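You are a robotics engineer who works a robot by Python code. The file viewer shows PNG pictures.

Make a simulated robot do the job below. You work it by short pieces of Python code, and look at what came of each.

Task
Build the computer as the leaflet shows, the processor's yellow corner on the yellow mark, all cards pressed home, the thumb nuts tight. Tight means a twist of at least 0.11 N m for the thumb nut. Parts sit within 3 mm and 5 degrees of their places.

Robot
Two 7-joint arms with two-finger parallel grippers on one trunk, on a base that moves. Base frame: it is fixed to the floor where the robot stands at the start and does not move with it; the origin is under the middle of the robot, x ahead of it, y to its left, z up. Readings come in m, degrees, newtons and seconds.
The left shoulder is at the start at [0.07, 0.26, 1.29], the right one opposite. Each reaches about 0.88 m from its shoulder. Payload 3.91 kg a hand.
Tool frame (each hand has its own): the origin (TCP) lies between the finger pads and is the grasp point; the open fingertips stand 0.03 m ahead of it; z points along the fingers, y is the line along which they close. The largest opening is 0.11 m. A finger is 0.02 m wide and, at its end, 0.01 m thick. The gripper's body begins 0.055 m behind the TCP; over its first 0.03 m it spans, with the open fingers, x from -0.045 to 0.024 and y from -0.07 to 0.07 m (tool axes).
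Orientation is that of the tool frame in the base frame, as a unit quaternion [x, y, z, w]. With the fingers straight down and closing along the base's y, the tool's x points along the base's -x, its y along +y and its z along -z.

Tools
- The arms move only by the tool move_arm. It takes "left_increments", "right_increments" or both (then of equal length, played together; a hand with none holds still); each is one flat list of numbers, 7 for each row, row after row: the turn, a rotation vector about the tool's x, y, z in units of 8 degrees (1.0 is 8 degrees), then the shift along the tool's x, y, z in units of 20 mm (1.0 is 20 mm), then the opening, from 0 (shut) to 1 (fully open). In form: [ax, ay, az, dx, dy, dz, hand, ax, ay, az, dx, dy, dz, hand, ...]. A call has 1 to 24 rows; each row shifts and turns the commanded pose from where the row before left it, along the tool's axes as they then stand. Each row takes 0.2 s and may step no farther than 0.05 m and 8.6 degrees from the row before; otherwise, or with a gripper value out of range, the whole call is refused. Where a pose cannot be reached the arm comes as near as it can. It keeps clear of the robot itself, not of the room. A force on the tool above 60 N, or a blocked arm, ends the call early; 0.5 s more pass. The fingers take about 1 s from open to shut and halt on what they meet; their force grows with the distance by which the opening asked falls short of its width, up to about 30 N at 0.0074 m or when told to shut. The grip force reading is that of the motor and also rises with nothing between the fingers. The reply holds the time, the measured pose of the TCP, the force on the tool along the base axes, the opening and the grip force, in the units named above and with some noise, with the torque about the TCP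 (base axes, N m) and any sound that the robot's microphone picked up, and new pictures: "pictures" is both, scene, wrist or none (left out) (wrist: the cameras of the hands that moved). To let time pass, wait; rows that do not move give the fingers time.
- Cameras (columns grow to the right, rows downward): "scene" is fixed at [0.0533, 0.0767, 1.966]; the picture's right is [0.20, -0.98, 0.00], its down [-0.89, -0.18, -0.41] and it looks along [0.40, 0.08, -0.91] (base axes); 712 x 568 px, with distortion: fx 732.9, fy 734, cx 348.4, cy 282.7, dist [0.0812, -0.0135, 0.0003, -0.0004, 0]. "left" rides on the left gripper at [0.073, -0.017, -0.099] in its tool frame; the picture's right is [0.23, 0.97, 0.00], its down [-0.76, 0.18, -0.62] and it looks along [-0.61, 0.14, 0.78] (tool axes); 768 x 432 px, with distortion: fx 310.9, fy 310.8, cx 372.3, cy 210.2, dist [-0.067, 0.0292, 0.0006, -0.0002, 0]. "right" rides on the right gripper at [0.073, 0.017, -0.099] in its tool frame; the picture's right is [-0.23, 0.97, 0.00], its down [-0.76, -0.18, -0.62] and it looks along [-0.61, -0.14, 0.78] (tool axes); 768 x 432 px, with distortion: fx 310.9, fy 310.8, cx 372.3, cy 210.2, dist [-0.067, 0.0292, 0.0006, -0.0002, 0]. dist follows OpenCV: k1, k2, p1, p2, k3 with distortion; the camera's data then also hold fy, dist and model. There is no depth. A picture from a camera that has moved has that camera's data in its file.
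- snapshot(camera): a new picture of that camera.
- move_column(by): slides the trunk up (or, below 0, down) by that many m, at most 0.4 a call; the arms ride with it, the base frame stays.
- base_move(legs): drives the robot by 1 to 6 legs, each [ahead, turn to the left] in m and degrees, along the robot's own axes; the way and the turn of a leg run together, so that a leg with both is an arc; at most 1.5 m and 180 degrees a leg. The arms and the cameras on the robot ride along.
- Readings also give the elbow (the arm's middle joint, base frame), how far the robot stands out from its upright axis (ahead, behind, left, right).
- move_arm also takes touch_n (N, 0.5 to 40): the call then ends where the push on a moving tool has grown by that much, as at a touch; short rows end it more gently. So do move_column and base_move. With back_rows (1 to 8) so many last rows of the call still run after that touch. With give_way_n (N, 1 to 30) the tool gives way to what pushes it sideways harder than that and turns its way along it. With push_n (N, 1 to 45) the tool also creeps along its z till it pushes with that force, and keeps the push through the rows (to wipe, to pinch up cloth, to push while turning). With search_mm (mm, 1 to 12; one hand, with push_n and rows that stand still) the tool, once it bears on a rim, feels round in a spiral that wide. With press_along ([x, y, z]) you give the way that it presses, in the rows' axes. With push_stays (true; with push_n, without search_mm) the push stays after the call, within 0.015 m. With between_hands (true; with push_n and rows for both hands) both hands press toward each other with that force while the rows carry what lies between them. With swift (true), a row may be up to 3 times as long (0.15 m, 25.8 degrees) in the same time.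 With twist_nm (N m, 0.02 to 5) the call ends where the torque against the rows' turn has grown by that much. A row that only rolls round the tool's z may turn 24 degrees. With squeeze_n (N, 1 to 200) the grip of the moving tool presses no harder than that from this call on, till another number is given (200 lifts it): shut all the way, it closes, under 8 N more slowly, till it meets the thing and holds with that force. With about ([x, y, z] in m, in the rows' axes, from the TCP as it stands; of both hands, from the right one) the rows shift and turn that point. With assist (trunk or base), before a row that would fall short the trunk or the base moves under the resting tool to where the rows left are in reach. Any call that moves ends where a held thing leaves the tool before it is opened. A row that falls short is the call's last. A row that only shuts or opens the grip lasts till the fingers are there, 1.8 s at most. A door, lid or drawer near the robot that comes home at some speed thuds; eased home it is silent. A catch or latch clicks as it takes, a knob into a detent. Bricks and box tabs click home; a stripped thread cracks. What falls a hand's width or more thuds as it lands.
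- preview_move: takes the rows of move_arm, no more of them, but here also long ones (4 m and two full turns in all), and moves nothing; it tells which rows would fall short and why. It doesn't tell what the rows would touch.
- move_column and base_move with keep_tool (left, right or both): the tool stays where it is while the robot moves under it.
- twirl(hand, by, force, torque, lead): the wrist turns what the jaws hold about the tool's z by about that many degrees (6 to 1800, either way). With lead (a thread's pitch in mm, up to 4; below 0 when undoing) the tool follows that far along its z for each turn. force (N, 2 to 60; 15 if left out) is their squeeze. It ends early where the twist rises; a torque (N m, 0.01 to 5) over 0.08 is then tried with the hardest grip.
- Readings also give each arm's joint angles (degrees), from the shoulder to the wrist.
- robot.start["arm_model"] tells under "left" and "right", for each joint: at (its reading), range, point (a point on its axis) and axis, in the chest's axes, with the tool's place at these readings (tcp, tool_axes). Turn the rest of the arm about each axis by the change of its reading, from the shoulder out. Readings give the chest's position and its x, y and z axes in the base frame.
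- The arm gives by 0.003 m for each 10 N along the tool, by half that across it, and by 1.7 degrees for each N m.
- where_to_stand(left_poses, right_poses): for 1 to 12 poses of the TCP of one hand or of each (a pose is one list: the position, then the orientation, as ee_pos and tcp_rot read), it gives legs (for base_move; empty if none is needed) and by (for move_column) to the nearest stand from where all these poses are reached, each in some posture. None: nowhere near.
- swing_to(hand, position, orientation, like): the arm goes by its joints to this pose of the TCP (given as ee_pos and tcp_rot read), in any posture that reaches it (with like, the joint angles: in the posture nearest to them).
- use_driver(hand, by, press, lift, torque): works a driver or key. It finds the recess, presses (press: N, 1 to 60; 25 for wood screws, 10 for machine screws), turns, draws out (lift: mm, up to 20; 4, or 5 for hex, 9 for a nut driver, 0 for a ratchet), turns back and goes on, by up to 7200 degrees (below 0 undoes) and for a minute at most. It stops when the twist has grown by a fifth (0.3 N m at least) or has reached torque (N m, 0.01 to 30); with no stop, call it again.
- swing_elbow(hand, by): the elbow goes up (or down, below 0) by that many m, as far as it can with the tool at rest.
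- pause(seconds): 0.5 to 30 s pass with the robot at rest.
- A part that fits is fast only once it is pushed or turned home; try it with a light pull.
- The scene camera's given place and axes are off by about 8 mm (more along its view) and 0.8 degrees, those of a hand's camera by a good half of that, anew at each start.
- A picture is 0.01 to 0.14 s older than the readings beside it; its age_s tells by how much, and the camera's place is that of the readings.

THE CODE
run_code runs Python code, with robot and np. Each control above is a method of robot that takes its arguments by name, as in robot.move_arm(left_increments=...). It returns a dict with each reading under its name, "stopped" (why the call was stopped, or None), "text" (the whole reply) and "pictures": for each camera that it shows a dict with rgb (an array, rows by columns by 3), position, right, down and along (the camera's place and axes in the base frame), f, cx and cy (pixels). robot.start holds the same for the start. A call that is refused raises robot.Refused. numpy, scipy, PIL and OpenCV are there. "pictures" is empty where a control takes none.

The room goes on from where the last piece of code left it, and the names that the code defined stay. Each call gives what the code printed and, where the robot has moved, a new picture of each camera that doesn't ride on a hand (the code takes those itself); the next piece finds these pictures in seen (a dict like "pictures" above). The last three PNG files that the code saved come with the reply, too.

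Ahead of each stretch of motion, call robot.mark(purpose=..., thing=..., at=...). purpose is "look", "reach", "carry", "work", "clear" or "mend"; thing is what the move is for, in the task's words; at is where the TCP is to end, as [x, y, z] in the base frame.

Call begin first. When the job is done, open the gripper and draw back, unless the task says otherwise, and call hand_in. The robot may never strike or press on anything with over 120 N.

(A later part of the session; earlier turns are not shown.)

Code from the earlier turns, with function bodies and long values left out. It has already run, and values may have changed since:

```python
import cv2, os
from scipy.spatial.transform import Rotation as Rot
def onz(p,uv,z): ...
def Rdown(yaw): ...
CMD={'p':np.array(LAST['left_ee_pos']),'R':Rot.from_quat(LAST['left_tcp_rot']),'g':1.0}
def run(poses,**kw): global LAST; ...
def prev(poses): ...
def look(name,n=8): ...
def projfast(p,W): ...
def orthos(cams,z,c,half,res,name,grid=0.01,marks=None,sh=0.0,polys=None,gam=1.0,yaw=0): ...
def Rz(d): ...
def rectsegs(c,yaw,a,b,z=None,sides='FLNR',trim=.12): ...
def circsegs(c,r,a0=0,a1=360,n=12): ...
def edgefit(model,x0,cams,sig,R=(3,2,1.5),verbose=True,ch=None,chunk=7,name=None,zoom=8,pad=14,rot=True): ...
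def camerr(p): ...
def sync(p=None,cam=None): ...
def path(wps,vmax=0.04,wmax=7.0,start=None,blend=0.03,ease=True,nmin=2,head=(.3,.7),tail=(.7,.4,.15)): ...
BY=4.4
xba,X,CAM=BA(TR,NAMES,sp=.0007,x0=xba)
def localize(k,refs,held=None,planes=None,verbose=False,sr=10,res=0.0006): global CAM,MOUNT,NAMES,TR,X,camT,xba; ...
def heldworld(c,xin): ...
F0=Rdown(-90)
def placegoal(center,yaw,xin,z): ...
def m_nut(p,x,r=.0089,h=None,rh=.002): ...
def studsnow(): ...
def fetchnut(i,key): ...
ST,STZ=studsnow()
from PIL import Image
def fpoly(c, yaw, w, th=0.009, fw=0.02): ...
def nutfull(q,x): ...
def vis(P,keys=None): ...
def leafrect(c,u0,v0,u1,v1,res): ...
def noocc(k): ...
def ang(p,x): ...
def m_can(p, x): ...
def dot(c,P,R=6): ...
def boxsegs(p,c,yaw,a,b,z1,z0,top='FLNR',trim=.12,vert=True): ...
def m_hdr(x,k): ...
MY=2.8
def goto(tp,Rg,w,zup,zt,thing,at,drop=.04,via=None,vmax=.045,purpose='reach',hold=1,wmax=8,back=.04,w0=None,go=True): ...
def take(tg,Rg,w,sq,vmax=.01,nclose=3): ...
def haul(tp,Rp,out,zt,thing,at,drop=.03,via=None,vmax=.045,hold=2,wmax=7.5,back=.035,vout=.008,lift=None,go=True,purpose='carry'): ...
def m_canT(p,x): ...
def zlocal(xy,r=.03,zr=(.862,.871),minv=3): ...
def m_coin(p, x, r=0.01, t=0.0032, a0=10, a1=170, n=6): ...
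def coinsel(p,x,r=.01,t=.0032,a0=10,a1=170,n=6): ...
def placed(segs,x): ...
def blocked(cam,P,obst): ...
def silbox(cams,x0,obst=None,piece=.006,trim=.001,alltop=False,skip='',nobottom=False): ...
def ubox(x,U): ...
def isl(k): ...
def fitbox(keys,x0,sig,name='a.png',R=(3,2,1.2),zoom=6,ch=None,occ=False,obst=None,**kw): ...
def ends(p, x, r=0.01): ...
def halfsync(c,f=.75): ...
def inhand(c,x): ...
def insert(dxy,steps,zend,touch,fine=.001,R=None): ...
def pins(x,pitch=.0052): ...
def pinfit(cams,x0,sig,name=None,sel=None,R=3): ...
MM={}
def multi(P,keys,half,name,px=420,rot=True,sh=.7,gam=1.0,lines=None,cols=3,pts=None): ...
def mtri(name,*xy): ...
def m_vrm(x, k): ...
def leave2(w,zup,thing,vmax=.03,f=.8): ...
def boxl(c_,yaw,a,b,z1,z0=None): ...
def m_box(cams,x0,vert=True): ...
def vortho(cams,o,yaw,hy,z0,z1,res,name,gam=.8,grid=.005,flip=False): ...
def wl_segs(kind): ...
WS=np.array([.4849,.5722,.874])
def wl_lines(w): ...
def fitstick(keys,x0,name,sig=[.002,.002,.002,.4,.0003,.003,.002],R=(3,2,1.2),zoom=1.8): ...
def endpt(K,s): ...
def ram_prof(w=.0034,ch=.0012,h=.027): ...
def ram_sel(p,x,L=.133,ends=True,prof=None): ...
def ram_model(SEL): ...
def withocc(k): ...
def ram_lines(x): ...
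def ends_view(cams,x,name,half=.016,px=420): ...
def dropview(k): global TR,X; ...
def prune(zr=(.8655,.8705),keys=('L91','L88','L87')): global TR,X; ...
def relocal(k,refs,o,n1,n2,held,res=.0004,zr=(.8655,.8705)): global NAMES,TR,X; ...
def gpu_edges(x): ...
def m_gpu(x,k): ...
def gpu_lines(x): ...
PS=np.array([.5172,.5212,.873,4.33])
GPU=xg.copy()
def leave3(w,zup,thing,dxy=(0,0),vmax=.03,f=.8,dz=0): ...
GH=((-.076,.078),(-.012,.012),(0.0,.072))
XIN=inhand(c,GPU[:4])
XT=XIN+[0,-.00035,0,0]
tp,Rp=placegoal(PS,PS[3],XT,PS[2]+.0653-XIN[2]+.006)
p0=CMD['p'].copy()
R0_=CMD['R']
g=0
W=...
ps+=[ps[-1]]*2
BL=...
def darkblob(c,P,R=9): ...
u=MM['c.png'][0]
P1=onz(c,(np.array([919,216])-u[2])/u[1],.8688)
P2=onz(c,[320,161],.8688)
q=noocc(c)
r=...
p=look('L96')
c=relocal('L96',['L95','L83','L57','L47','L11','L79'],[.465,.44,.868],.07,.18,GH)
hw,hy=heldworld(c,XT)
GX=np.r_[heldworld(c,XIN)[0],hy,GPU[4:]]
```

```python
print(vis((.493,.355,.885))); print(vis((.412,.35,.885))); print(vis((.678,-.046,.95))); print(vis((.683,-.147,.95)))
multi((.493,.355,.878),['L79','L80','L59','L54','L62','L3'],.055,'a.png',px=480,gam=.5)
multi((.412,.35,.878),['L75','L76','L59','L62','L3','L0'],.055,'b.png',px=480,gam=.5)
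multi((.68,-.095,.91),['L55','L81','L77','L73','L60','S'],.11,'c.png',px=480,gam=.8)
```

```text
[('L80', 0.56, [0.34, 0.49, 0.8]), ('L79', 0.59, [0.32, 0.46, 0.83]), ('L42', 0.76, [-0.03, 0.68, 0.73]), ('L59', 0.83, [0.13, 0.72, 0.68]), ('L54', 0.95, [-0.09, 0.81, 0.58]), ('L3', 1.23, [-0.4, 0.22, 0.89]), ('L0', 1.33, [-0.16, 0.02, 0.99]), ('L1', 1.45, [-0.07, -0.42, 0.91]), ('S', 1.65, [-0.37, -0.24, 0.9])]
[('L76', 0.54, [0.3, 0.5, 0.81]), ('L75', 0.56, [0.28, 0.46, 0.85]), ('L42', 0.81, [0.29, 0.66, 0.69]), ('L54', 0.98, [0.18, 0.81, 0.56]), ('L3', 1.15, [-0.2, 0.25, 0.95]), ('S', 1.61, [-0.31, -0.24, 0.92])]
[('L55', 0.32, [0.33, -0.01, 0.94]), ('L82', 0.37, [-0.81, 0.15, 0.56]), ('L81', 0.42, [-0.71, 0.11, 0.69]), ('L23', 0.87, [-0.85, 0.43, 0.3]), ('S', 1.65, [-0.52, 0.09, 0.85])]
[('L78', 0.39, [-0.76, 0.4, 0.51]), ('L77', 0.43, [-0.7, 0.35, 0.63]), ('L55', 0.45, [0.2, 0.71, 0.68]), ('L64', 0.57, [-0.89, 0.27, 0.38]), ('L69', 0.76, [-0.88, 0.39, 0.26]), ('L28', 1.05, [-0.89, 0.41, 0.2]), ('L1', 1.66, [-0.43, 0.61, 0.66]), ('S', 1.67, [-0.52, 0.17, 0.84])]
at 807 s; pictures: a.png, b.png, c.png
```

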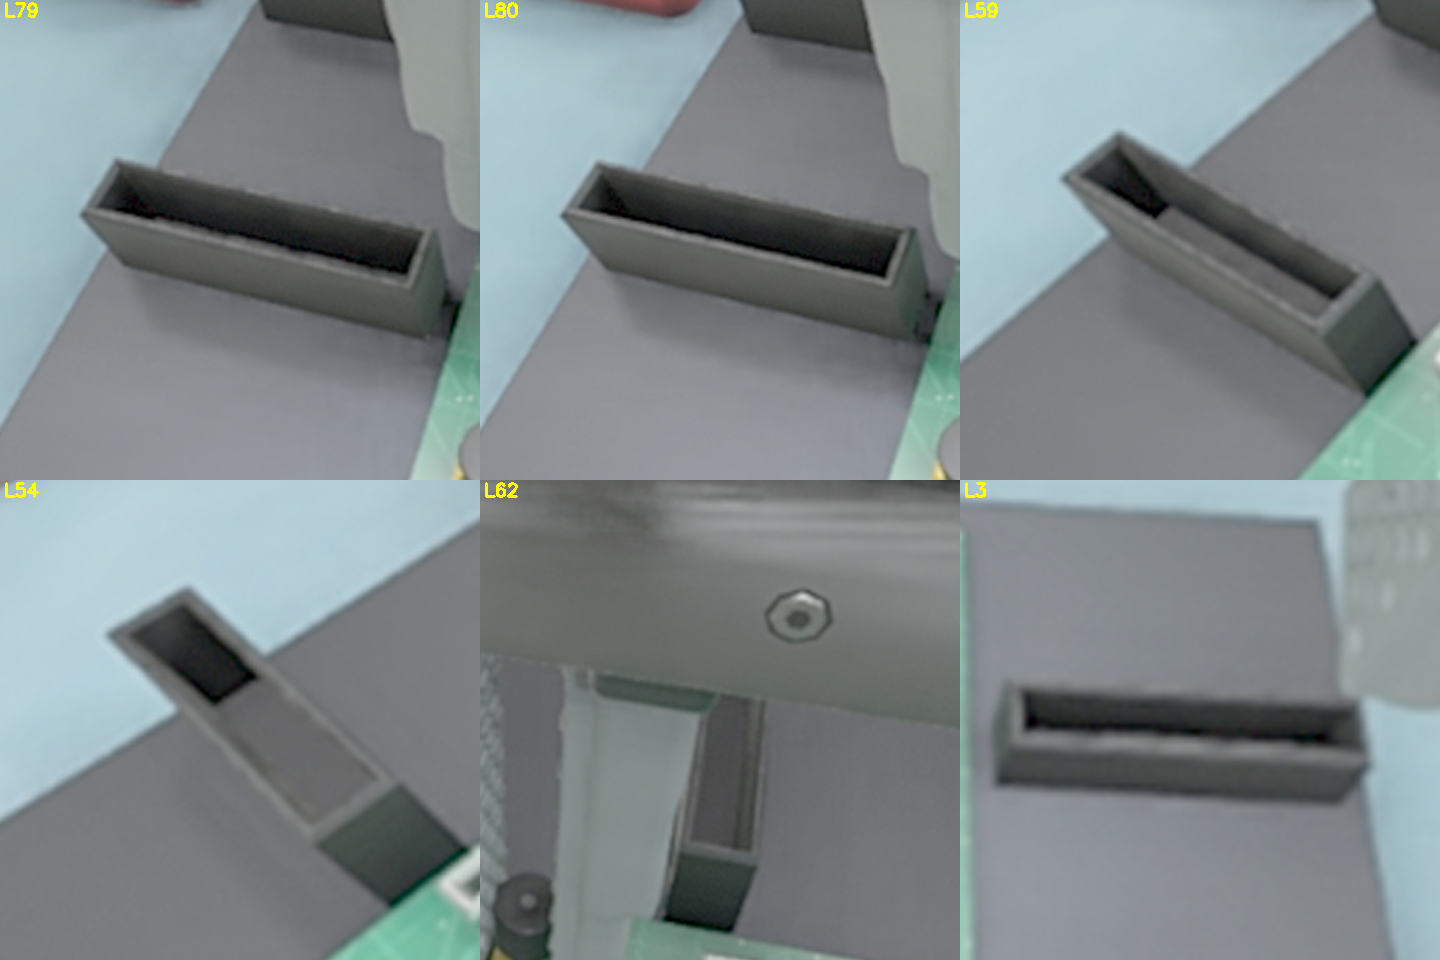

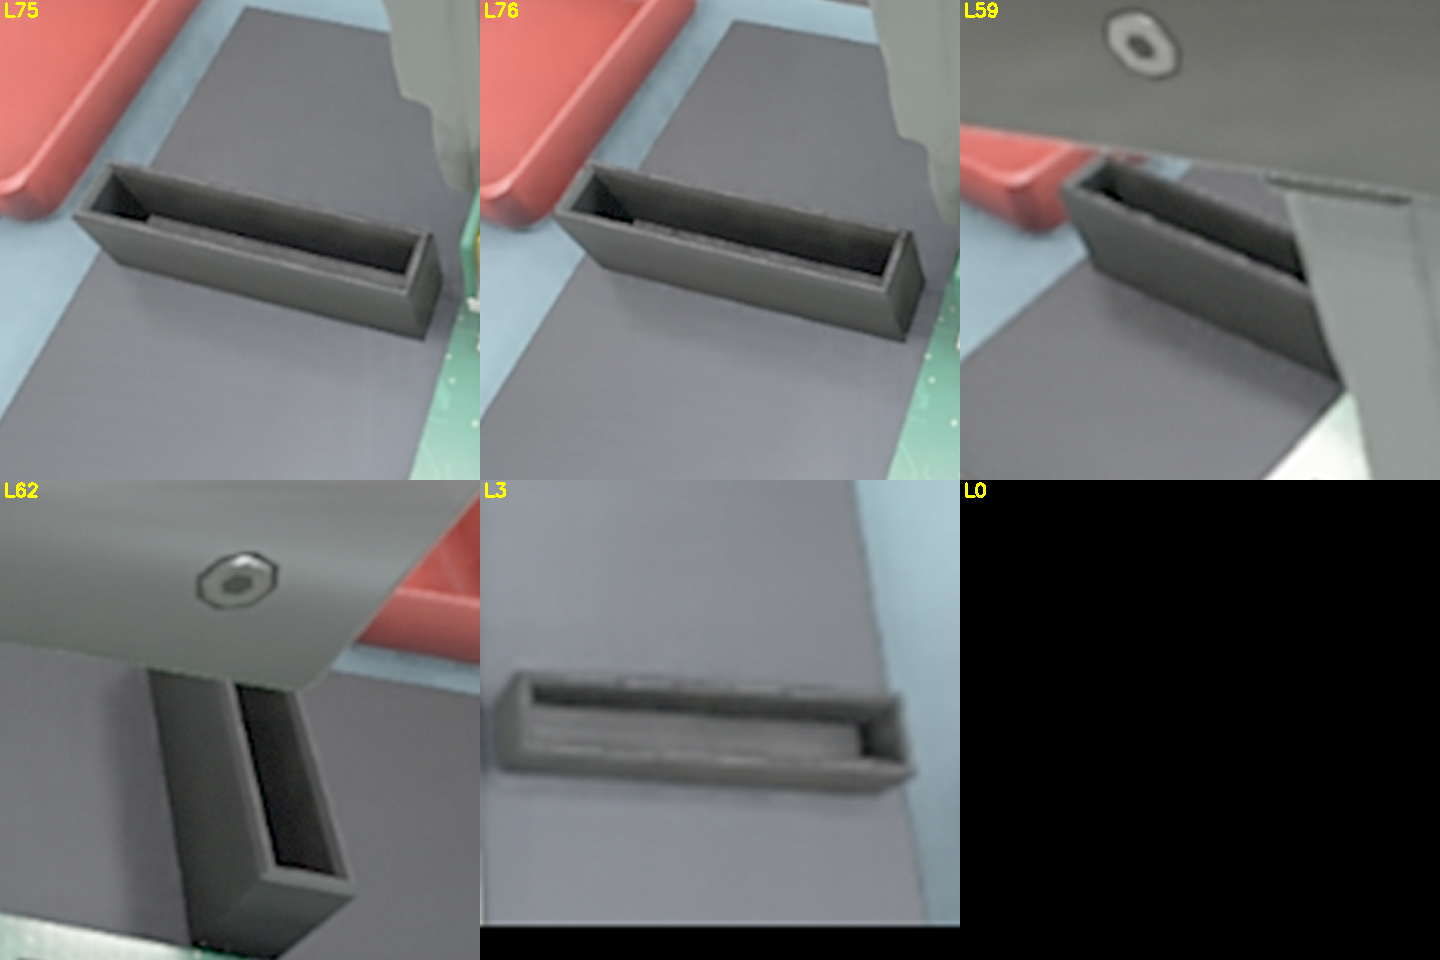

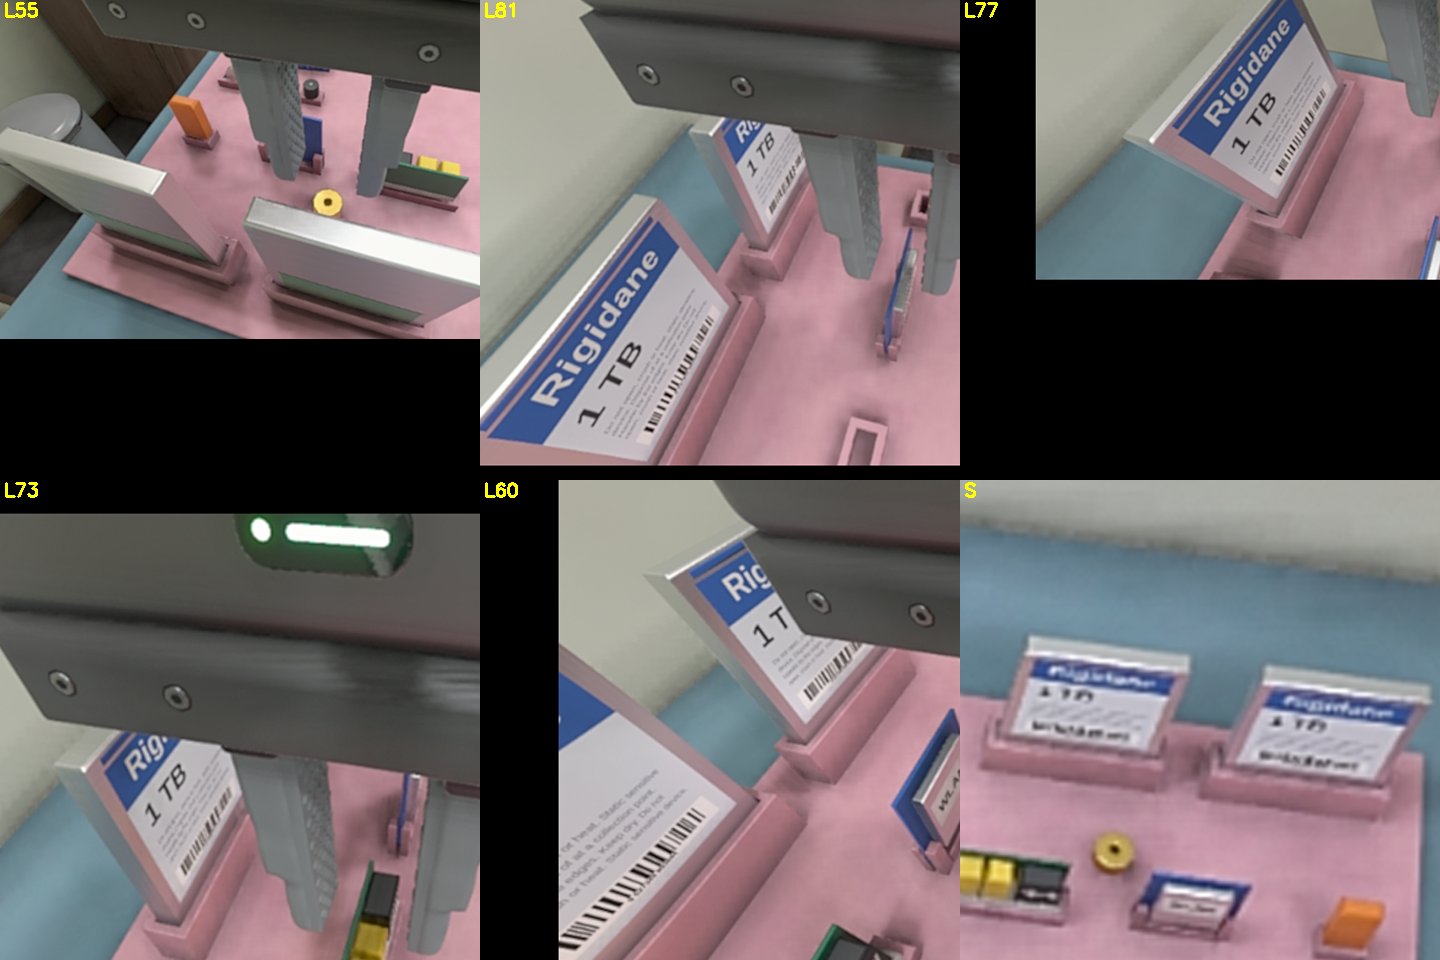

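```python
a1=mtri('a.png',(117,160),(598,163),(1118,133),(189,589),(1368,766)); a2=mtri('a.png',(81,214),(562,216),(1061,179),(109,635),(1361,701))
a3=mtri('a.png',(413,287),(894,288),(1320,330),(313,840),(683,848),(1007,684)); a4=mtri('a.png',(434,228),(915,229),(1375,275),(396,783),(758,857),(1010,745))
mtri('a.png',(425,338),(905,339),(1366,396))
b1=mtri('b.png',(110,163),(590,165),(1110,158),(914,772)); b2=mtri('b.png',(75,215),(555,217),(1064,188),(902,697))
b3=mtri('b.png',(411,291),(890,291),(263,877),(517,674)); b4=mtri('b.png',(431,232),(911,232),(354,891),(520,751))
c1=(a1+a2+a3+a4)/4; c2=(b1+b2+b3+b4)/4; print(c1,c2)
B1=fitbox(['L79','L80','L59','L54','L62','L3'],np.r_[c1,BY,.016,.077,.858],[.002,.002,.002,.3,.001,.002,.002],zoom=2,name='a.png',R=(2,1.5,1.2),occ=True,piece=.008)
B2=fitbox(['L75','L76','L59','L62','L3','L42'],np.r_[c2,BY,.016,.077,.858],[.002,.002,.002,.3,.001,.002,.002],zoom=2,name='b.png',R=(2,1.5,1.2),occ=True,piece=.008)
```

```text
[0.4861 0.321  0.8827] [[-0.3, -0.4], [-0.4, 0.1], [-0.5, 0.2], [-0.1, -0.1], [-0.5, 0.4]]
[0.5002 0.3215 0.8824] [[-0.3, -0.5], [-0.0, 0.2], [-0.2, 0.3], [-0.1, -0.1], [-0.2, 0.2]]
[0.4939 0.3965 0.8831] [[-0.4, -1.1], [0.2, 0.2], [-0.3, 0.2], [-0.6, 0.7], [-0.1, -0.5], [-0.3, 0.5]]
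[0.4802 0.3954 0.8831] [[-0.2, -0.5], [0.3, 0.4], [0.1, 0.3], [0.1, 0.9], [0.7, -2.0], [-0.3, 0.2]]
[0.4945 0.396  0.8583] [[0.1, -0.1], [-0.1, -0.1], [-0.0, 0.1]]
[0.4063 0.3146 0.8816] [[0.0, -0.3], [-0.9, -0.2], [1.2, 0.4], [0.4, -0.6]]
[0.4196 0.3156 0.8823] [[-0.1, -0.2], [-0.3, 0.6], [0.8, -0.0], [0.3, -0.3]]
[0.4136 0.3906 0.8834] [[0.1, -1.7], [0.4, -0.7], [-2.1, -0.0], [-0.2, -0.3]]
[0.4003 0.3896 0.8837] [[-0.1, -0.4], [0.1, 0.2], [-0.5, -0.4], [-0.2, 0.1]]
[0.4901 0.3586 0.8828] [0.4099 0.3526 0.8828]
fit [0.4902 0.3588 0.8836 4.4638 0.015  0.0752 0.858 ] sd [0.     0.0001 0.0002 0.0584 0.0001 0.0002 0.0002] n 122 med px 0.20
fit [0.4102 0.3527 0.8841 4.4681 0.0147 0.0755 0.858 ] sd [0.     0.0001 0.0001 0.0466 0.0001 0.0002 0.0002] n 141 med px 0.11
at 807 s; pictures: a.png, b.png
```

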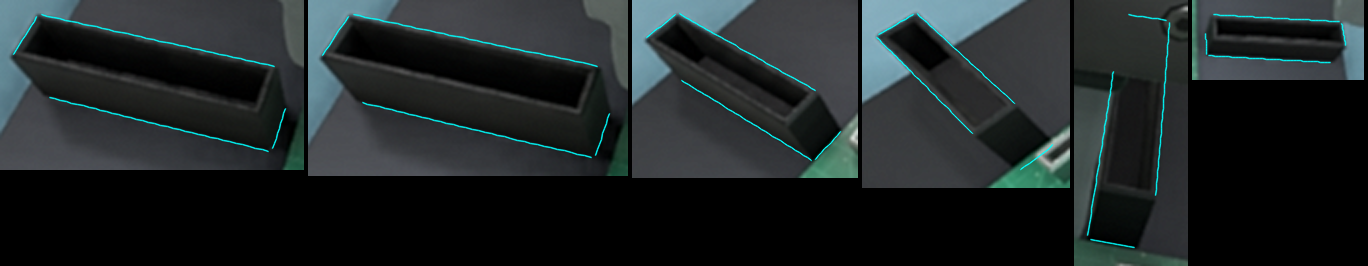

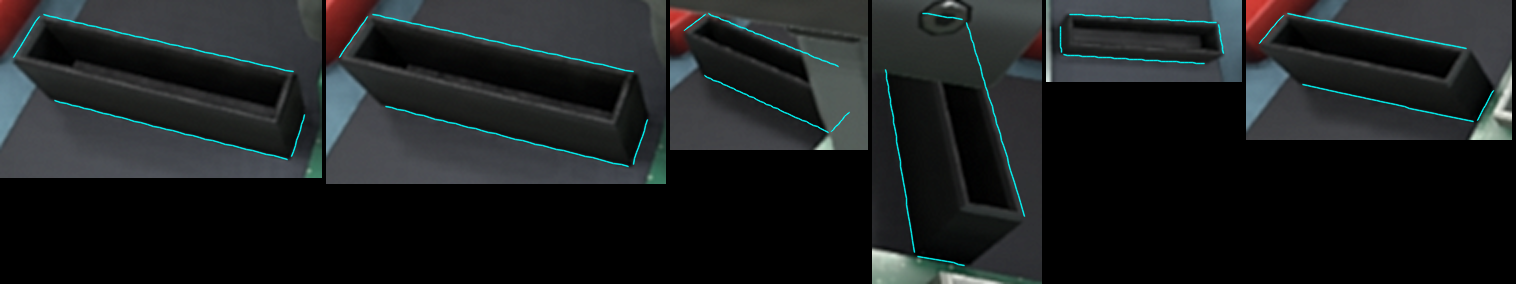

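```python
BAY=[np.array([.4902,.3587,.8835,4.4]),np.array([.4102,.3527,.8835,4.4])]
def drv_sel(p,x,t=.0095,w=.07,h=.07,obst=(),piece=.012):
    R=Rz(x[3])*Rot.from_rotvec([x[4],x[5],0],degrees=True); d=R.inv().apply(p['position']-x[:3]); o=[]
    V={(0,s):s*d[0]>t/2 for s in (1,-1)}; V.update({(1,s):s*d[1]>w/2 for s in (1,-1)})
    for s in (1,-1):
        if not V[(0,s)]: o.append(((s*t/2,-w/2+.003,0),(s*t/2,w/2-.003,0)))
        if not V[(1,s)]: o.append(((-t/2+.0015,s*w/2,0),(t/2-.0015,s*w/2,0)))
        for u in (1,-1):
            if V[(0,s)]!=V[(1,u)]: o.append(((s*t/2,u*w/2,-.003),(s*t/2,u*w/2,-h)))
    return [(np.array(a),np.array(b)) for a,b in o]
def fitdrive(keys,x0,name,sig=[.003,.003,.002,.6,.6,2],R=(5,3,1.5),zoom=1.5):
    cs=[withocc(k) if isinstance(k,str) else k for k in keys]; x0=np.array(x0,float); SG=[drv_sel(c_,x0) for c_ in cs]
    return edgefit(lambda x,k:placed(SG[k],x),x0,cs,sig,R=R,name=name,zoom=zoom,pad=8)
DR1=fitdrive(['L55','L81','L82','L73','L74'],[.678,-.046,.9535,MY,0,0],None)
DR2=fitdrive(['L55','L77','L78','L60','L81','L64'],[.683,-.147,.9535,MY,0,0],None)
def drv_lines(x): return placed(boxl((0,0),0,.0095,.07,0,-.1),x[:6])
multi(DR1[:3]-[0,0,.03],['L55','L81','L73'],.07,'a.png',px=600,lines=drv_lines(DR1))
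multi(DR2[:3]-[0,0,.03],['L55','L77','L60'],.07,'b.png',px=600,lines=drv_lines(DR2))
```

```text
fit [ 0.6791 -0.0468  0.9529  1.8747 -0.5252 -0.4639] sd [0.     0.     0.     0.0373 0.044  0.0615] n 156 med px 0.26
fit [ 0.684  -0.1464  0.9538  3.0816  0.244   1.3349] sd [0.     0.     0.     0.0469 0.029  0.0497] n 239 med px 0.33
at 807 s; pictures: a.png, b.png
```

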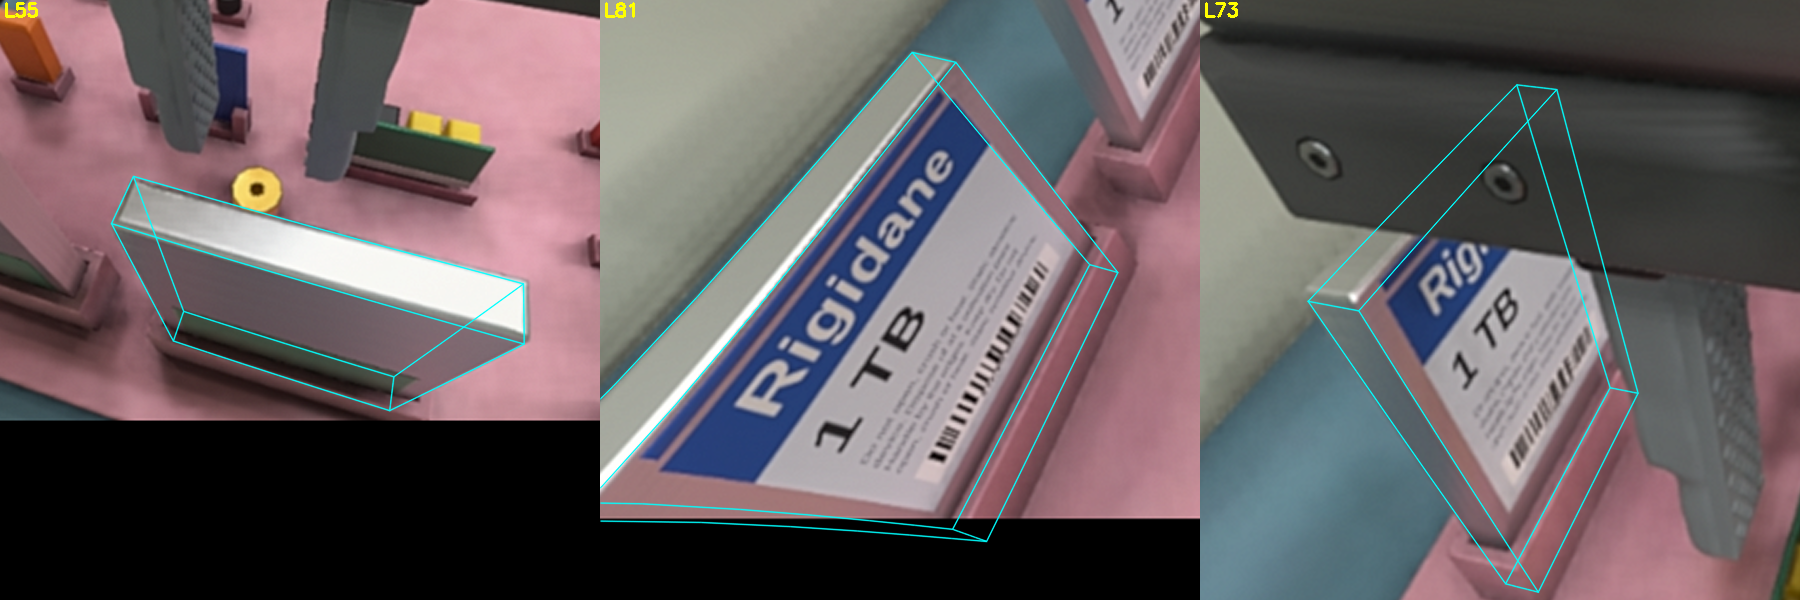

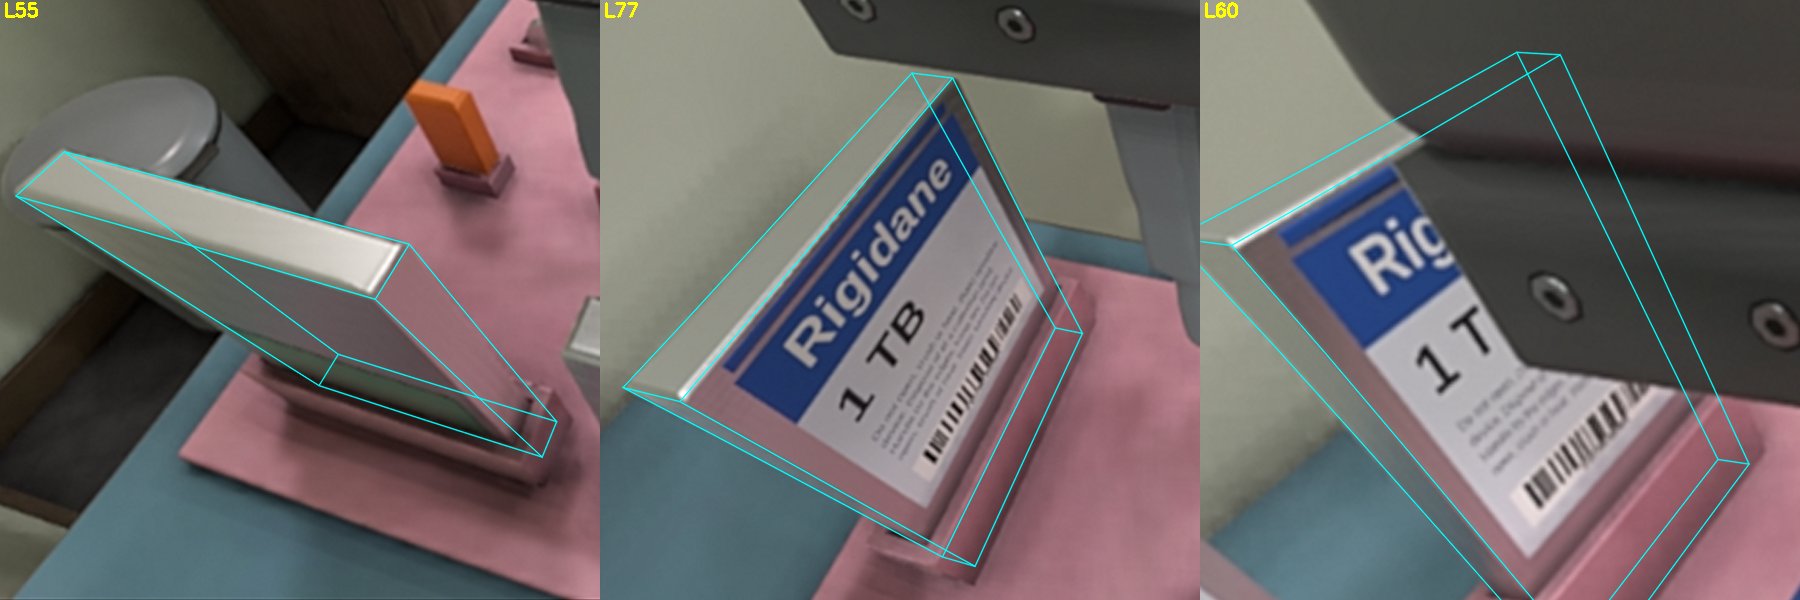

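```python
CMD['p'][2]=.9375
leave3(.025,.972,'graphics card',dxy=(0,-.001))
DR1[3]=2.6; gz=.9565
r=goto(np.r_[DR1[:2],gz+.033],Rdown(-90+2.6),.026,0,1.0,'drive',[DR1[0],DR1[1],gz],hold=2,drop=.02,via=[((.58,.2,1.01),None,None)])
p=look('L97'); camerr(p); c=localize('L97',['L81','L73','L77','L55','L93','L60','L48'],planes=[(np.array([0.48,-0.2,0.855]),0.18,0.3)])
Image.fromarray(p['rgb']).save('a.png')
multi(DR1[:3]+[0,0.01,-.03],[c],.06,'c.png',px=1000,gam=.8,lines=drv_lines(DR1))
```

```text
t 809.4 pos [0.5108 0.5215 0.9695] err mm [ 0.8 -0.2 -2.5] rot err [-0.23 -0.25  0.29] F [-0.3, 0.9, -0.1] T [0.01, 0.0, 0.02] w 0.0251 gf 0.0
   q [93.2, 56.0, -127.2, 34.9, -69.7, 29.2, -12.5] chest z 1.2871 stopped: None
   | left joints allow a turn about the tool's z of: [170.0, -200.0]
19 rows: every row is in reach
t 813.3 pos [ 0.6784 -0.0484  0.9909] err mm [-0.7 -1.6  1.4] rot err [-0.16 -0.    0.32] F [0.3, -0.8, 0.7] T [0.01, 0.01, -0.02] w 0.0251 gf 0.1
   q [96.2, 6.3, -117.2, 57.3, -70.3, 19.4, 55.1] chest z 1.2887 stopped: None
   | left joints allow a turn about the tool's z of: [240.0, -120.0]
cam-derived tcp err mm [-0.37 -0.34  0.76] rot [-0.12 -0.01  0.26]
L97 10 tracks; tcp [ 0.6784 -0.0467  0.9901] err to cmd [-0.65  0.15  0.59] [-0.1   0.    0.25] mount [ 3.31  0.03 -4.35]
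at 813 s; pictures: scene, a.png, c.png
```

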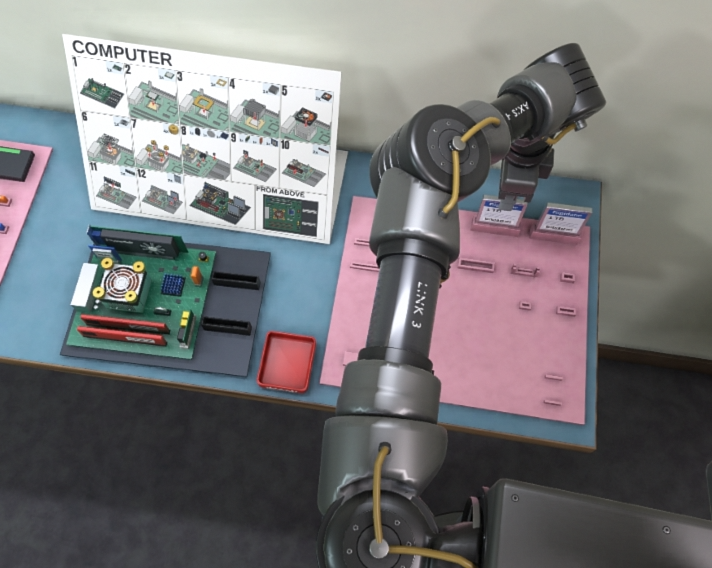

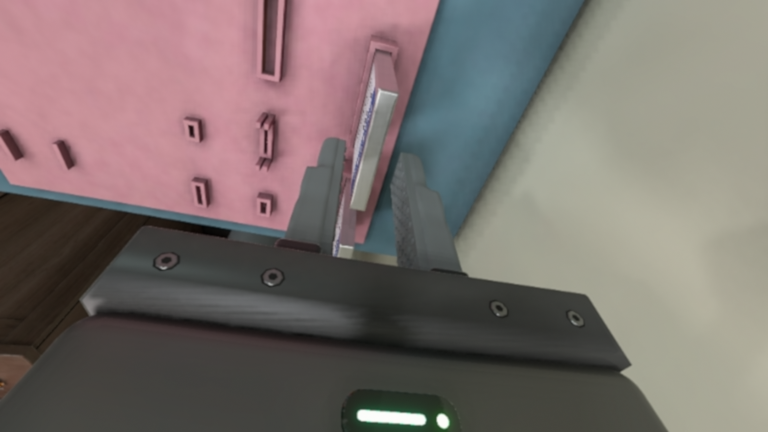

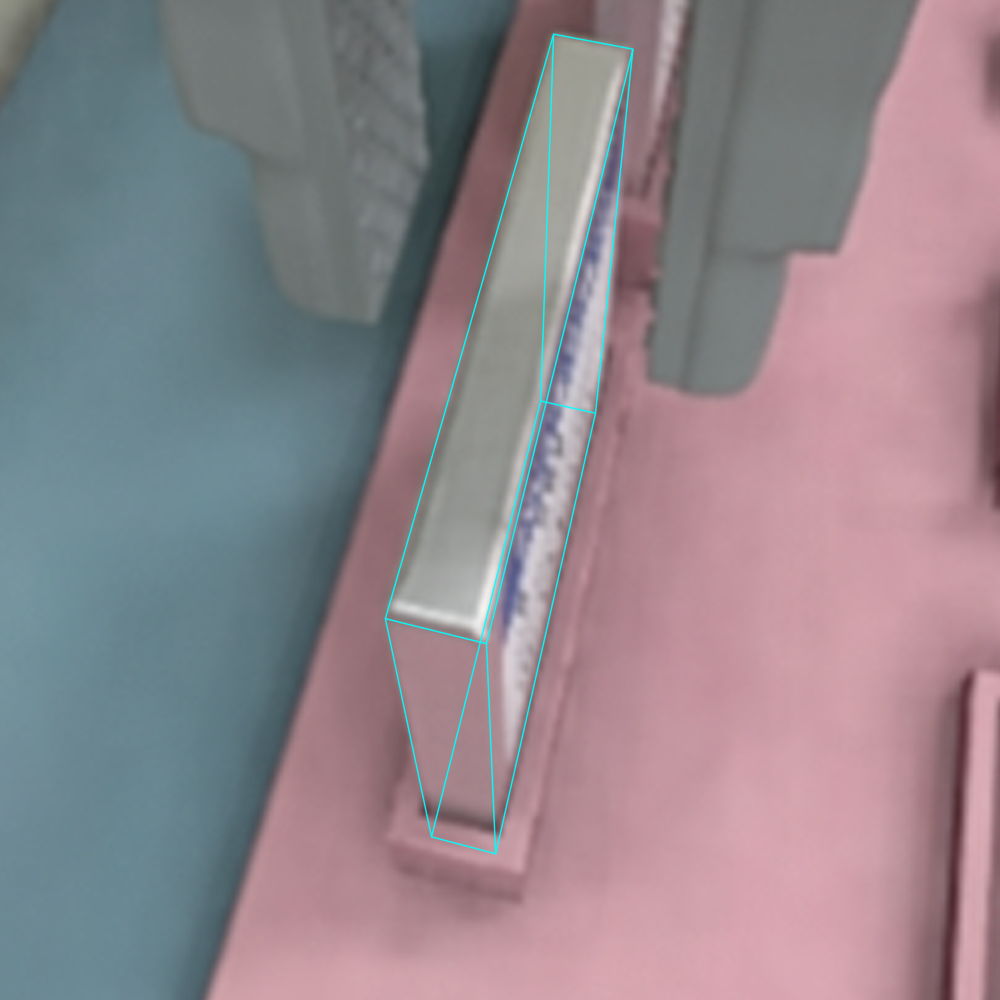

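```python
x=fitdrive([noocc(c)],np.r_[DR1[:2],.9535,2.6,0,0],None,sig=[.002,.002,1e-5,.3,1e-3,1],R=(2.5,1.5,1.2)); D1=x.copy()
halfsync(c,.7)
r=take(np.r_[D1[:2],.9565],Rdown(-90+2.65),.022,200,vmax=.014)
p=look('L98'); DH=((-.037,.037),(-.007,.007),(0.0,.105))
c=localize('L98',['L97','L81','L73','L93'],planes=[(np.array([0.48,-0.2,0.855]),0.18,0.3)],held=DH); XIN=inhand(c,D1[:4]); print(XIN)
multi(D1[:3]+[0,0.015,-.035],[c],.05,'c.png',px=1000,gam=.8,lines=drv_lines(D1))
```

```text
fit [ 0.6791 -0.0468  0.9535  2.5837  0.     -0.0051] sd [0.     0.0001 0.     0.087  0.001  0.1147] n 29 med px 0.22
shift [-0.45  0.1   0.42]
7 rows: every row is in reach
t 815.6 pos [ 0.6796 -0.0471  0.9576] err mm [ 0.5 -0.3  1.1] rot err [-0.41  0.4  -0.22] F [-3.9, 0.1, -0.6] T [-0.02, 0.21, 0.0] w 0.0091 gf 29.9
   q [92.7, 4.9, -118.7, 53.1, -68.2, 19.3, 53.0] chest z 1.2887 stopped: None
   | left joints allow a turn about the tool's z of: [240.0, -130.0]
L98 17 tracks; tcp [ 0.6797 -0.0459  0.9562] err to cmd [ 0.56  0.87 -0.27] [-0.16  0.42 -0.1 ] mount [ 3.31  0.02 -4.33]
[-0.0006 -0.0008 -0.0027  0.0325]
at 816 s; pictures: scene, c.png
```

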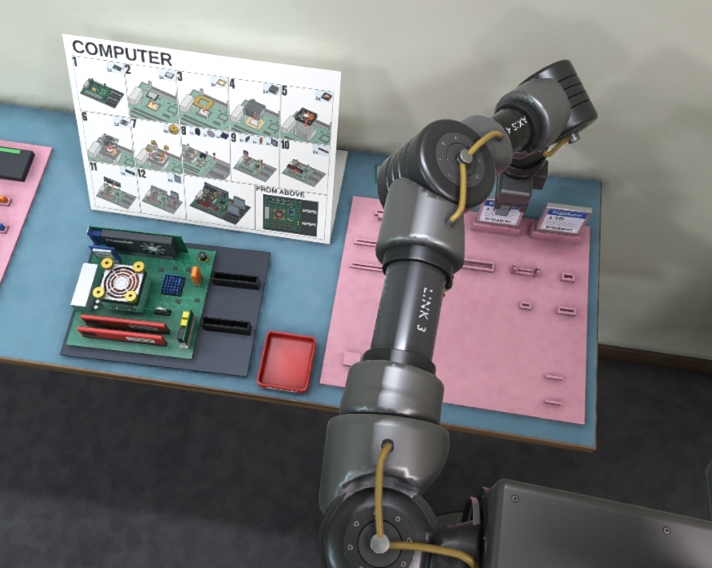

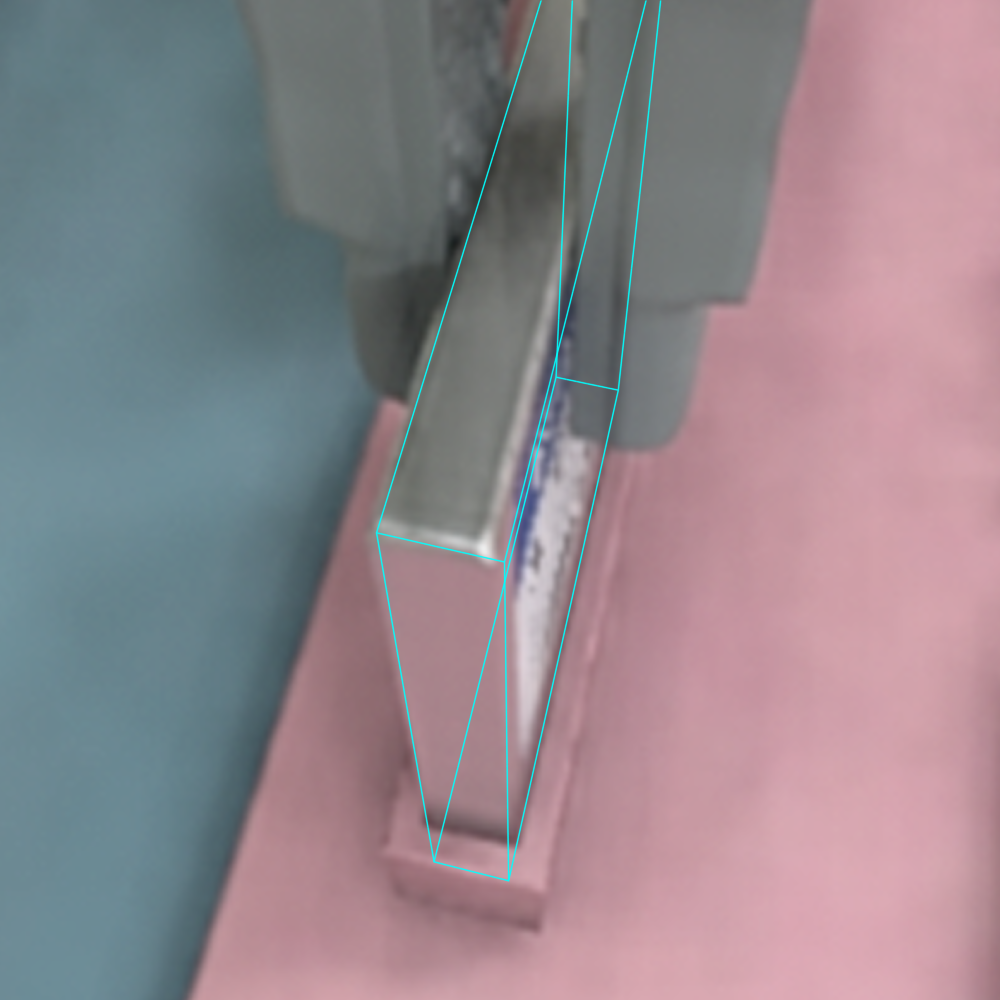

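```python
XIN[0]=0; XIN[3]=0
tp,Rp=placegoal(BAY[0],BAY[0][3],XIN,BAY[0][2]+.1-XIN[2]+.0075); print(tp)
def haul2(tp,Rp,outs,dx,W,thing,at,vmax=.04,hold=2):
    p0=CMD['p'].copy(); R0_=CMD['R']; g=CMD['g']
    ps=[(p0+[dx,0,v],R0_,g) for v in outs]
    ps+=path(W+[(tp,Rp,g)],start=dict(p=ps[-1][0],R=R0_,g=g),blend=.012,head=(.45,.75),tail=(.6,.35,.18,.07),vmax=vmax); ps+=[ps[-1]]*hold
    r=prev(ps)
    if 'every row' not in r['text'] or len(ps)>24: return None
    robot.mark(purpose='carry',thing=thing,at=[float(v) for v in at]); return run(ps)
p0=CMD['p'].copy()
r=haul2(tp,Rp,(.002,.007,.015,.026),-.0006,[(np.r_[p0[:2],1.002],None,0),(np.array([p0[0]-.025,p0[1]+.03,1.012]),None,0),(np.array([.555,.19,1.015]),Rp,0),(tp+[.005,-.025,.022],Rp,0),(tp+[0,0,.012],Rp,0)],'drive',[tp[0],tp[1],.961])
if r:
    p=look('L99'); camerr(p); Image.fromarray(p['rgb']).save('a.png')
    c=localize('L99',['L79','L80','L62','L71','L59','L75'],held=DH); hw,hy=heldworld(c,XIN); print(hw,hy,BAY[0])
    DX=np.r_[hw,(c['Rt']*F0.inv()).as_euler('ZYX',degrees=True)[[0,2,1]]]; print(DX)
    multi(BAY[0][:3]+[-.002,0.025,.03],[c],.05,'c.png',px=1000,gam=.6,lines=drv_lines(DX)+rectsegs(BAY[0][:3],4.4,.0147,.0753,trim=0))
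```

```text
[0.4901 0.3595 0.9937]
22 rows: every row is in reach
t 820.1 pos [0.4921 0.3613 0.9928] err mm [ 2.   1.8 -0.9] rot err [-0.48 -0.18 -0.1 ] F [0.6, 0.4, -0.6] T [-0.02, 0.0, -0.01] w 0.0091 gf 30.5
   q [107.9, 66.8, -124.2, 89.8, -72.1, 7.4, 25.8] chest z 1.2888 stopped: None
   | left joints allow a turn about the tool's z of: [200.0, -150.0]
cam-derived tcp err mm [ 1.71  1.91 -1.7 ] rot [-0.39 -0.11 -0.  ]
L99 11 tracks; tcp [0.4918 0.3615 0.992 ] err to cmd [ 1.64  2.   -1.78] [-0.39 -0.11  0.02] mount [ 3.33  0.02 -4.35]
[0.4918 0.3607 0.9892] 4.418841455452094 [0.4902 0.3587 0.8835 4.4   ]
[ 0.4918  0.3607  0.9892  4.4191 -0.393  -0.0843]
at 820 s; pictures: scene, a.png, c.png
```

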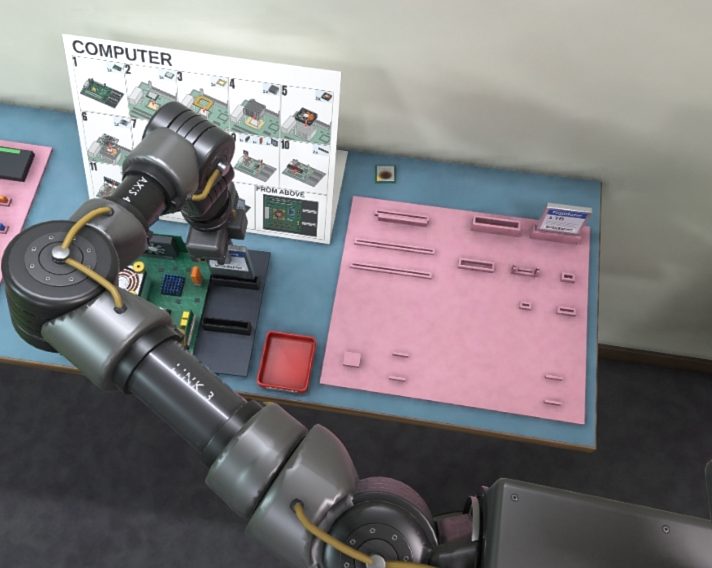

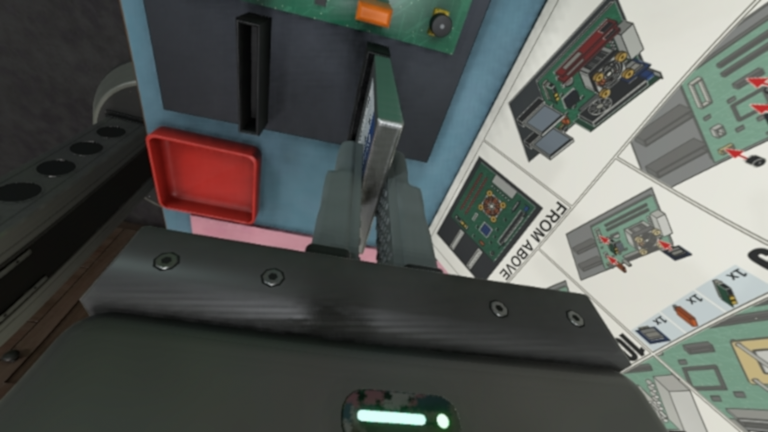

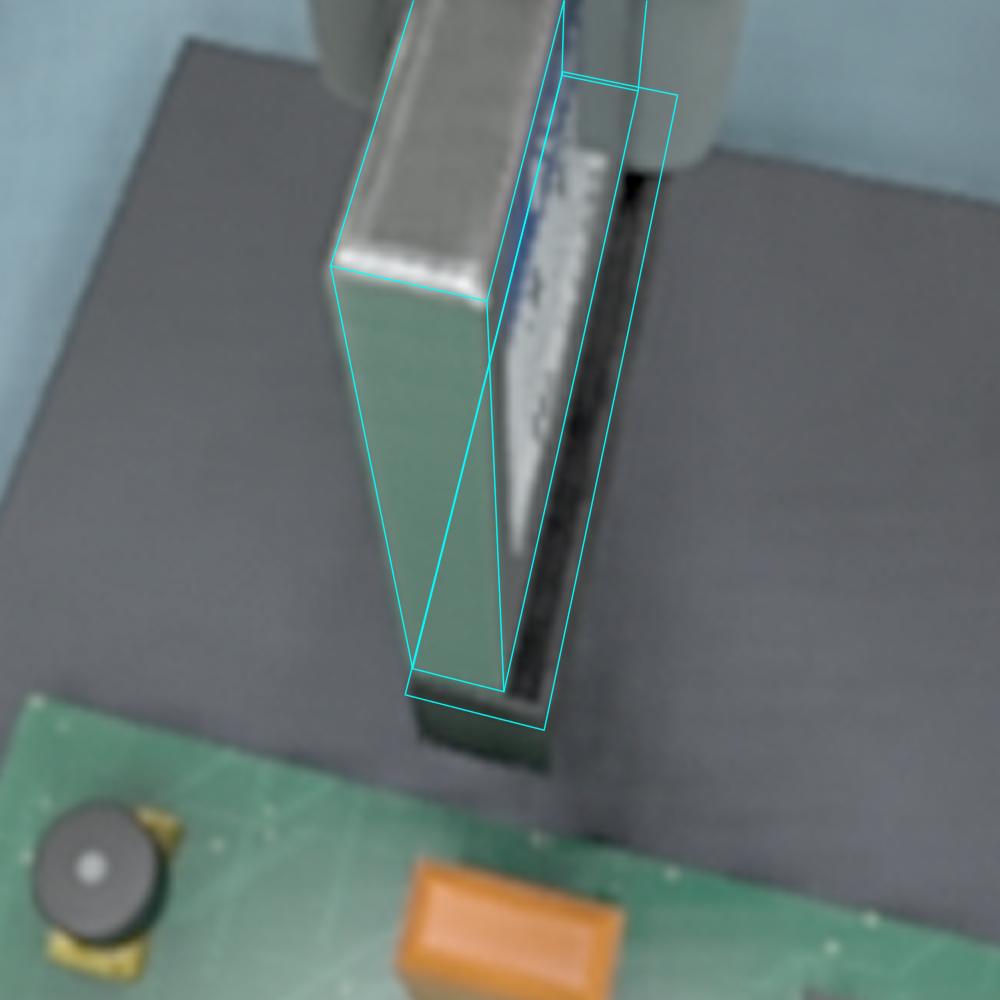

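```python
sync(p,cam=c)
p0=CMD['p'].copy(); dz=np.cumsum([.0005,.0012,.0015,.0015,.0015,.002,.003,.004,.004,.004,.003,.002])
r=run([(p0+[-.0019,-.001,-v],CMD['R'],0) for v in dz],touch_n=7)
if r['stopped']: CMD['p'][2]=r['left_ee_pos'][2]
p=look('L100'); c=localize('L100',['L99','L79','L80','L62','L71'],held=DH); hw,hy=heldworld(c,XIN); print(hw,hy,BAY[0])
DX=np.r_[hw,(c['Rt']*F0.inv()).as_euler('ZYX',degrees=True)[[0,2,1]]]; print(DX)
multi(BAY[0][:3]+[-.002,0.025,.03],[c],.05,'c.png',px=800,gam=.6,lines=drv_lines(DX)+rectsegs(BAY[0][:3],4.4,.0147,.0753,trim=0))
```

```text
sync shift mm [ 1.64  2.   -1.78] [-0.39 -0.11  0.02]
t 822.8 pos [0.4896 0.3589 0.9639] err mm [-0.3 -1.6  0.1] rot err [-0.17 -0.15 -0.12] F [0.7, -1.1, -1.2] T [-0.01, -0.06, -0.03] w 0.0091 gf 29.8
   q [103.8, 66.6, -124.2, 89.6, -68.1, 5.9, 26.2] chest z 1.2888 stopped: None
   | left joints allow a turn about the tool's z of: [200.0, -150.0]
L100 20 tracks; tcp [0.4891 0.3593 0.9639] err to cmd [-0.75 -1.2   0.15] [ 0.09 -0.03 -0.07] mount [ 3.31  0.03 -4.32]
[0.4892 0.3585 0.9612] 4.345775726391406 [0.4902 0.3587 0.8835 4.4   ]
[ 0.4892  0.3585  0.9612  4.3461 -0.3084 -0.1229]
at 823 s; pictures: scene, c.png
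```

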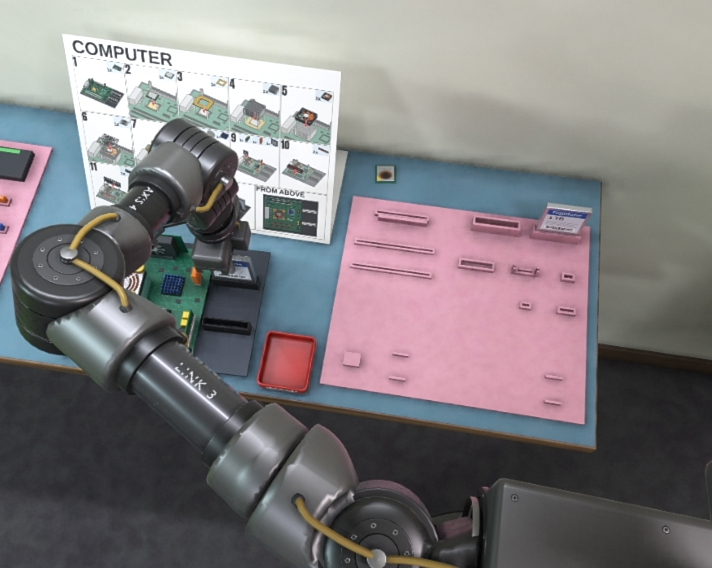

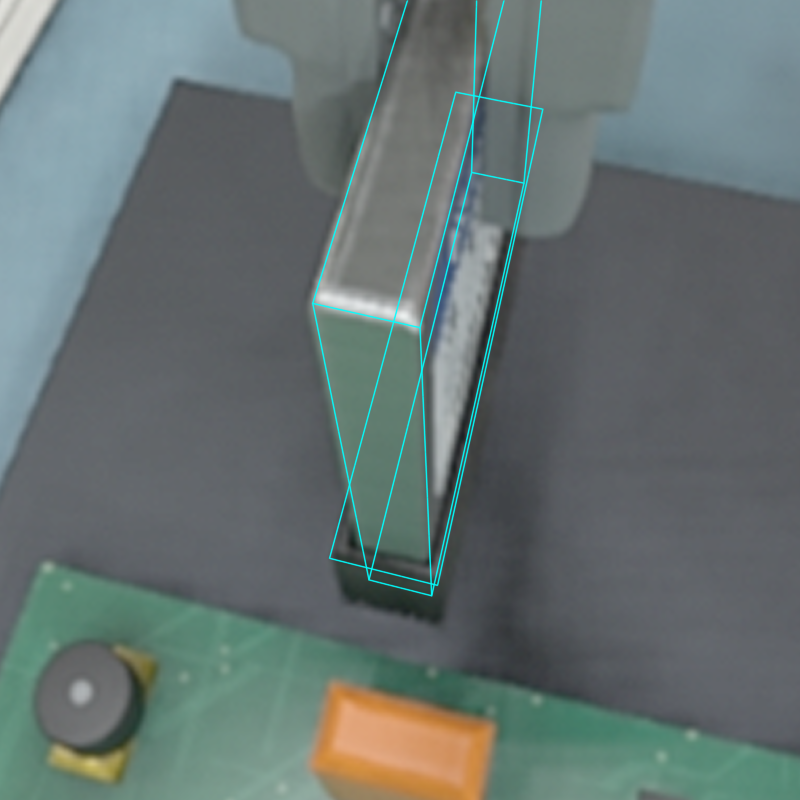

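```python
robot.mark(purpose='work',thing='drive',at=[.4901,.3595,.9607])
r=insert([.0004,.0004],[.0012,.0014,.0014,.0014,.0012,.0012],.943,30,fine=.0011)
p=look('L101'); c=localize('L101',['L100','L99','L79','L62'],held=DH); hw,hy=heldworld(c,XIN); print(hw,hy,BAY[0])
DX=np.r_[hw,(c['Rt']*F0.inv()).as_euler('ZYX',degrees=True)[[0,2,1]]]; print(DX)
multi(BAY[0][:3]+[-.002,0.025,.03],[c],.05,'c.png',px=800,gam=.6,lines=drv_lines(DX)+rectsegs(BAY[0][:3],4.4,.0147,.0753,trim=0))
```

```text
17 rows
t 826.2 pos [0.49   0.359  0.9639] err mm [-0.3 -1.9 20. ] rot err [-0.09 -0.07 -0.12] F [-2.1, -3.6, 2.6] T [-0.03, 0.02, 0.03] w 0.0091 gf 30.1
   q [103.0, 66.3, -123.7, 88.8, -68.1, 6.0, 25.8] chest z 1.2877 stopped: stopped in row 14 (left hand): the force on the tool changed by as much as was asked; the commanded pose now lies on the row's line, as far along as the tool got
   | left joints allow a turn about the tool's z of: [200.0, -150.0]
   | heard: snap
   | stopped in row 14 (left hand): the force on the tool changed by as much as was asked; the commanded pose now lies on the row's line, as far along as the tool got
L101 24 tracks; tcp [0.4897 0.359  0.9627] err to cmd [-0.57 -1.89 -1.17] [-0.01  0.01 -0.05] mount [ 3.31  0.02 -4.3 ]
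[0.4898 0.3582 0.96  ] 4.369353680358354 [0.4902 0.3587 0.8835 4.4   ]
[ 0.4898  0.3582  0.96    4.3696 -0.3997 -0.0705]
at 826 s; pictures: scene, c.png
```

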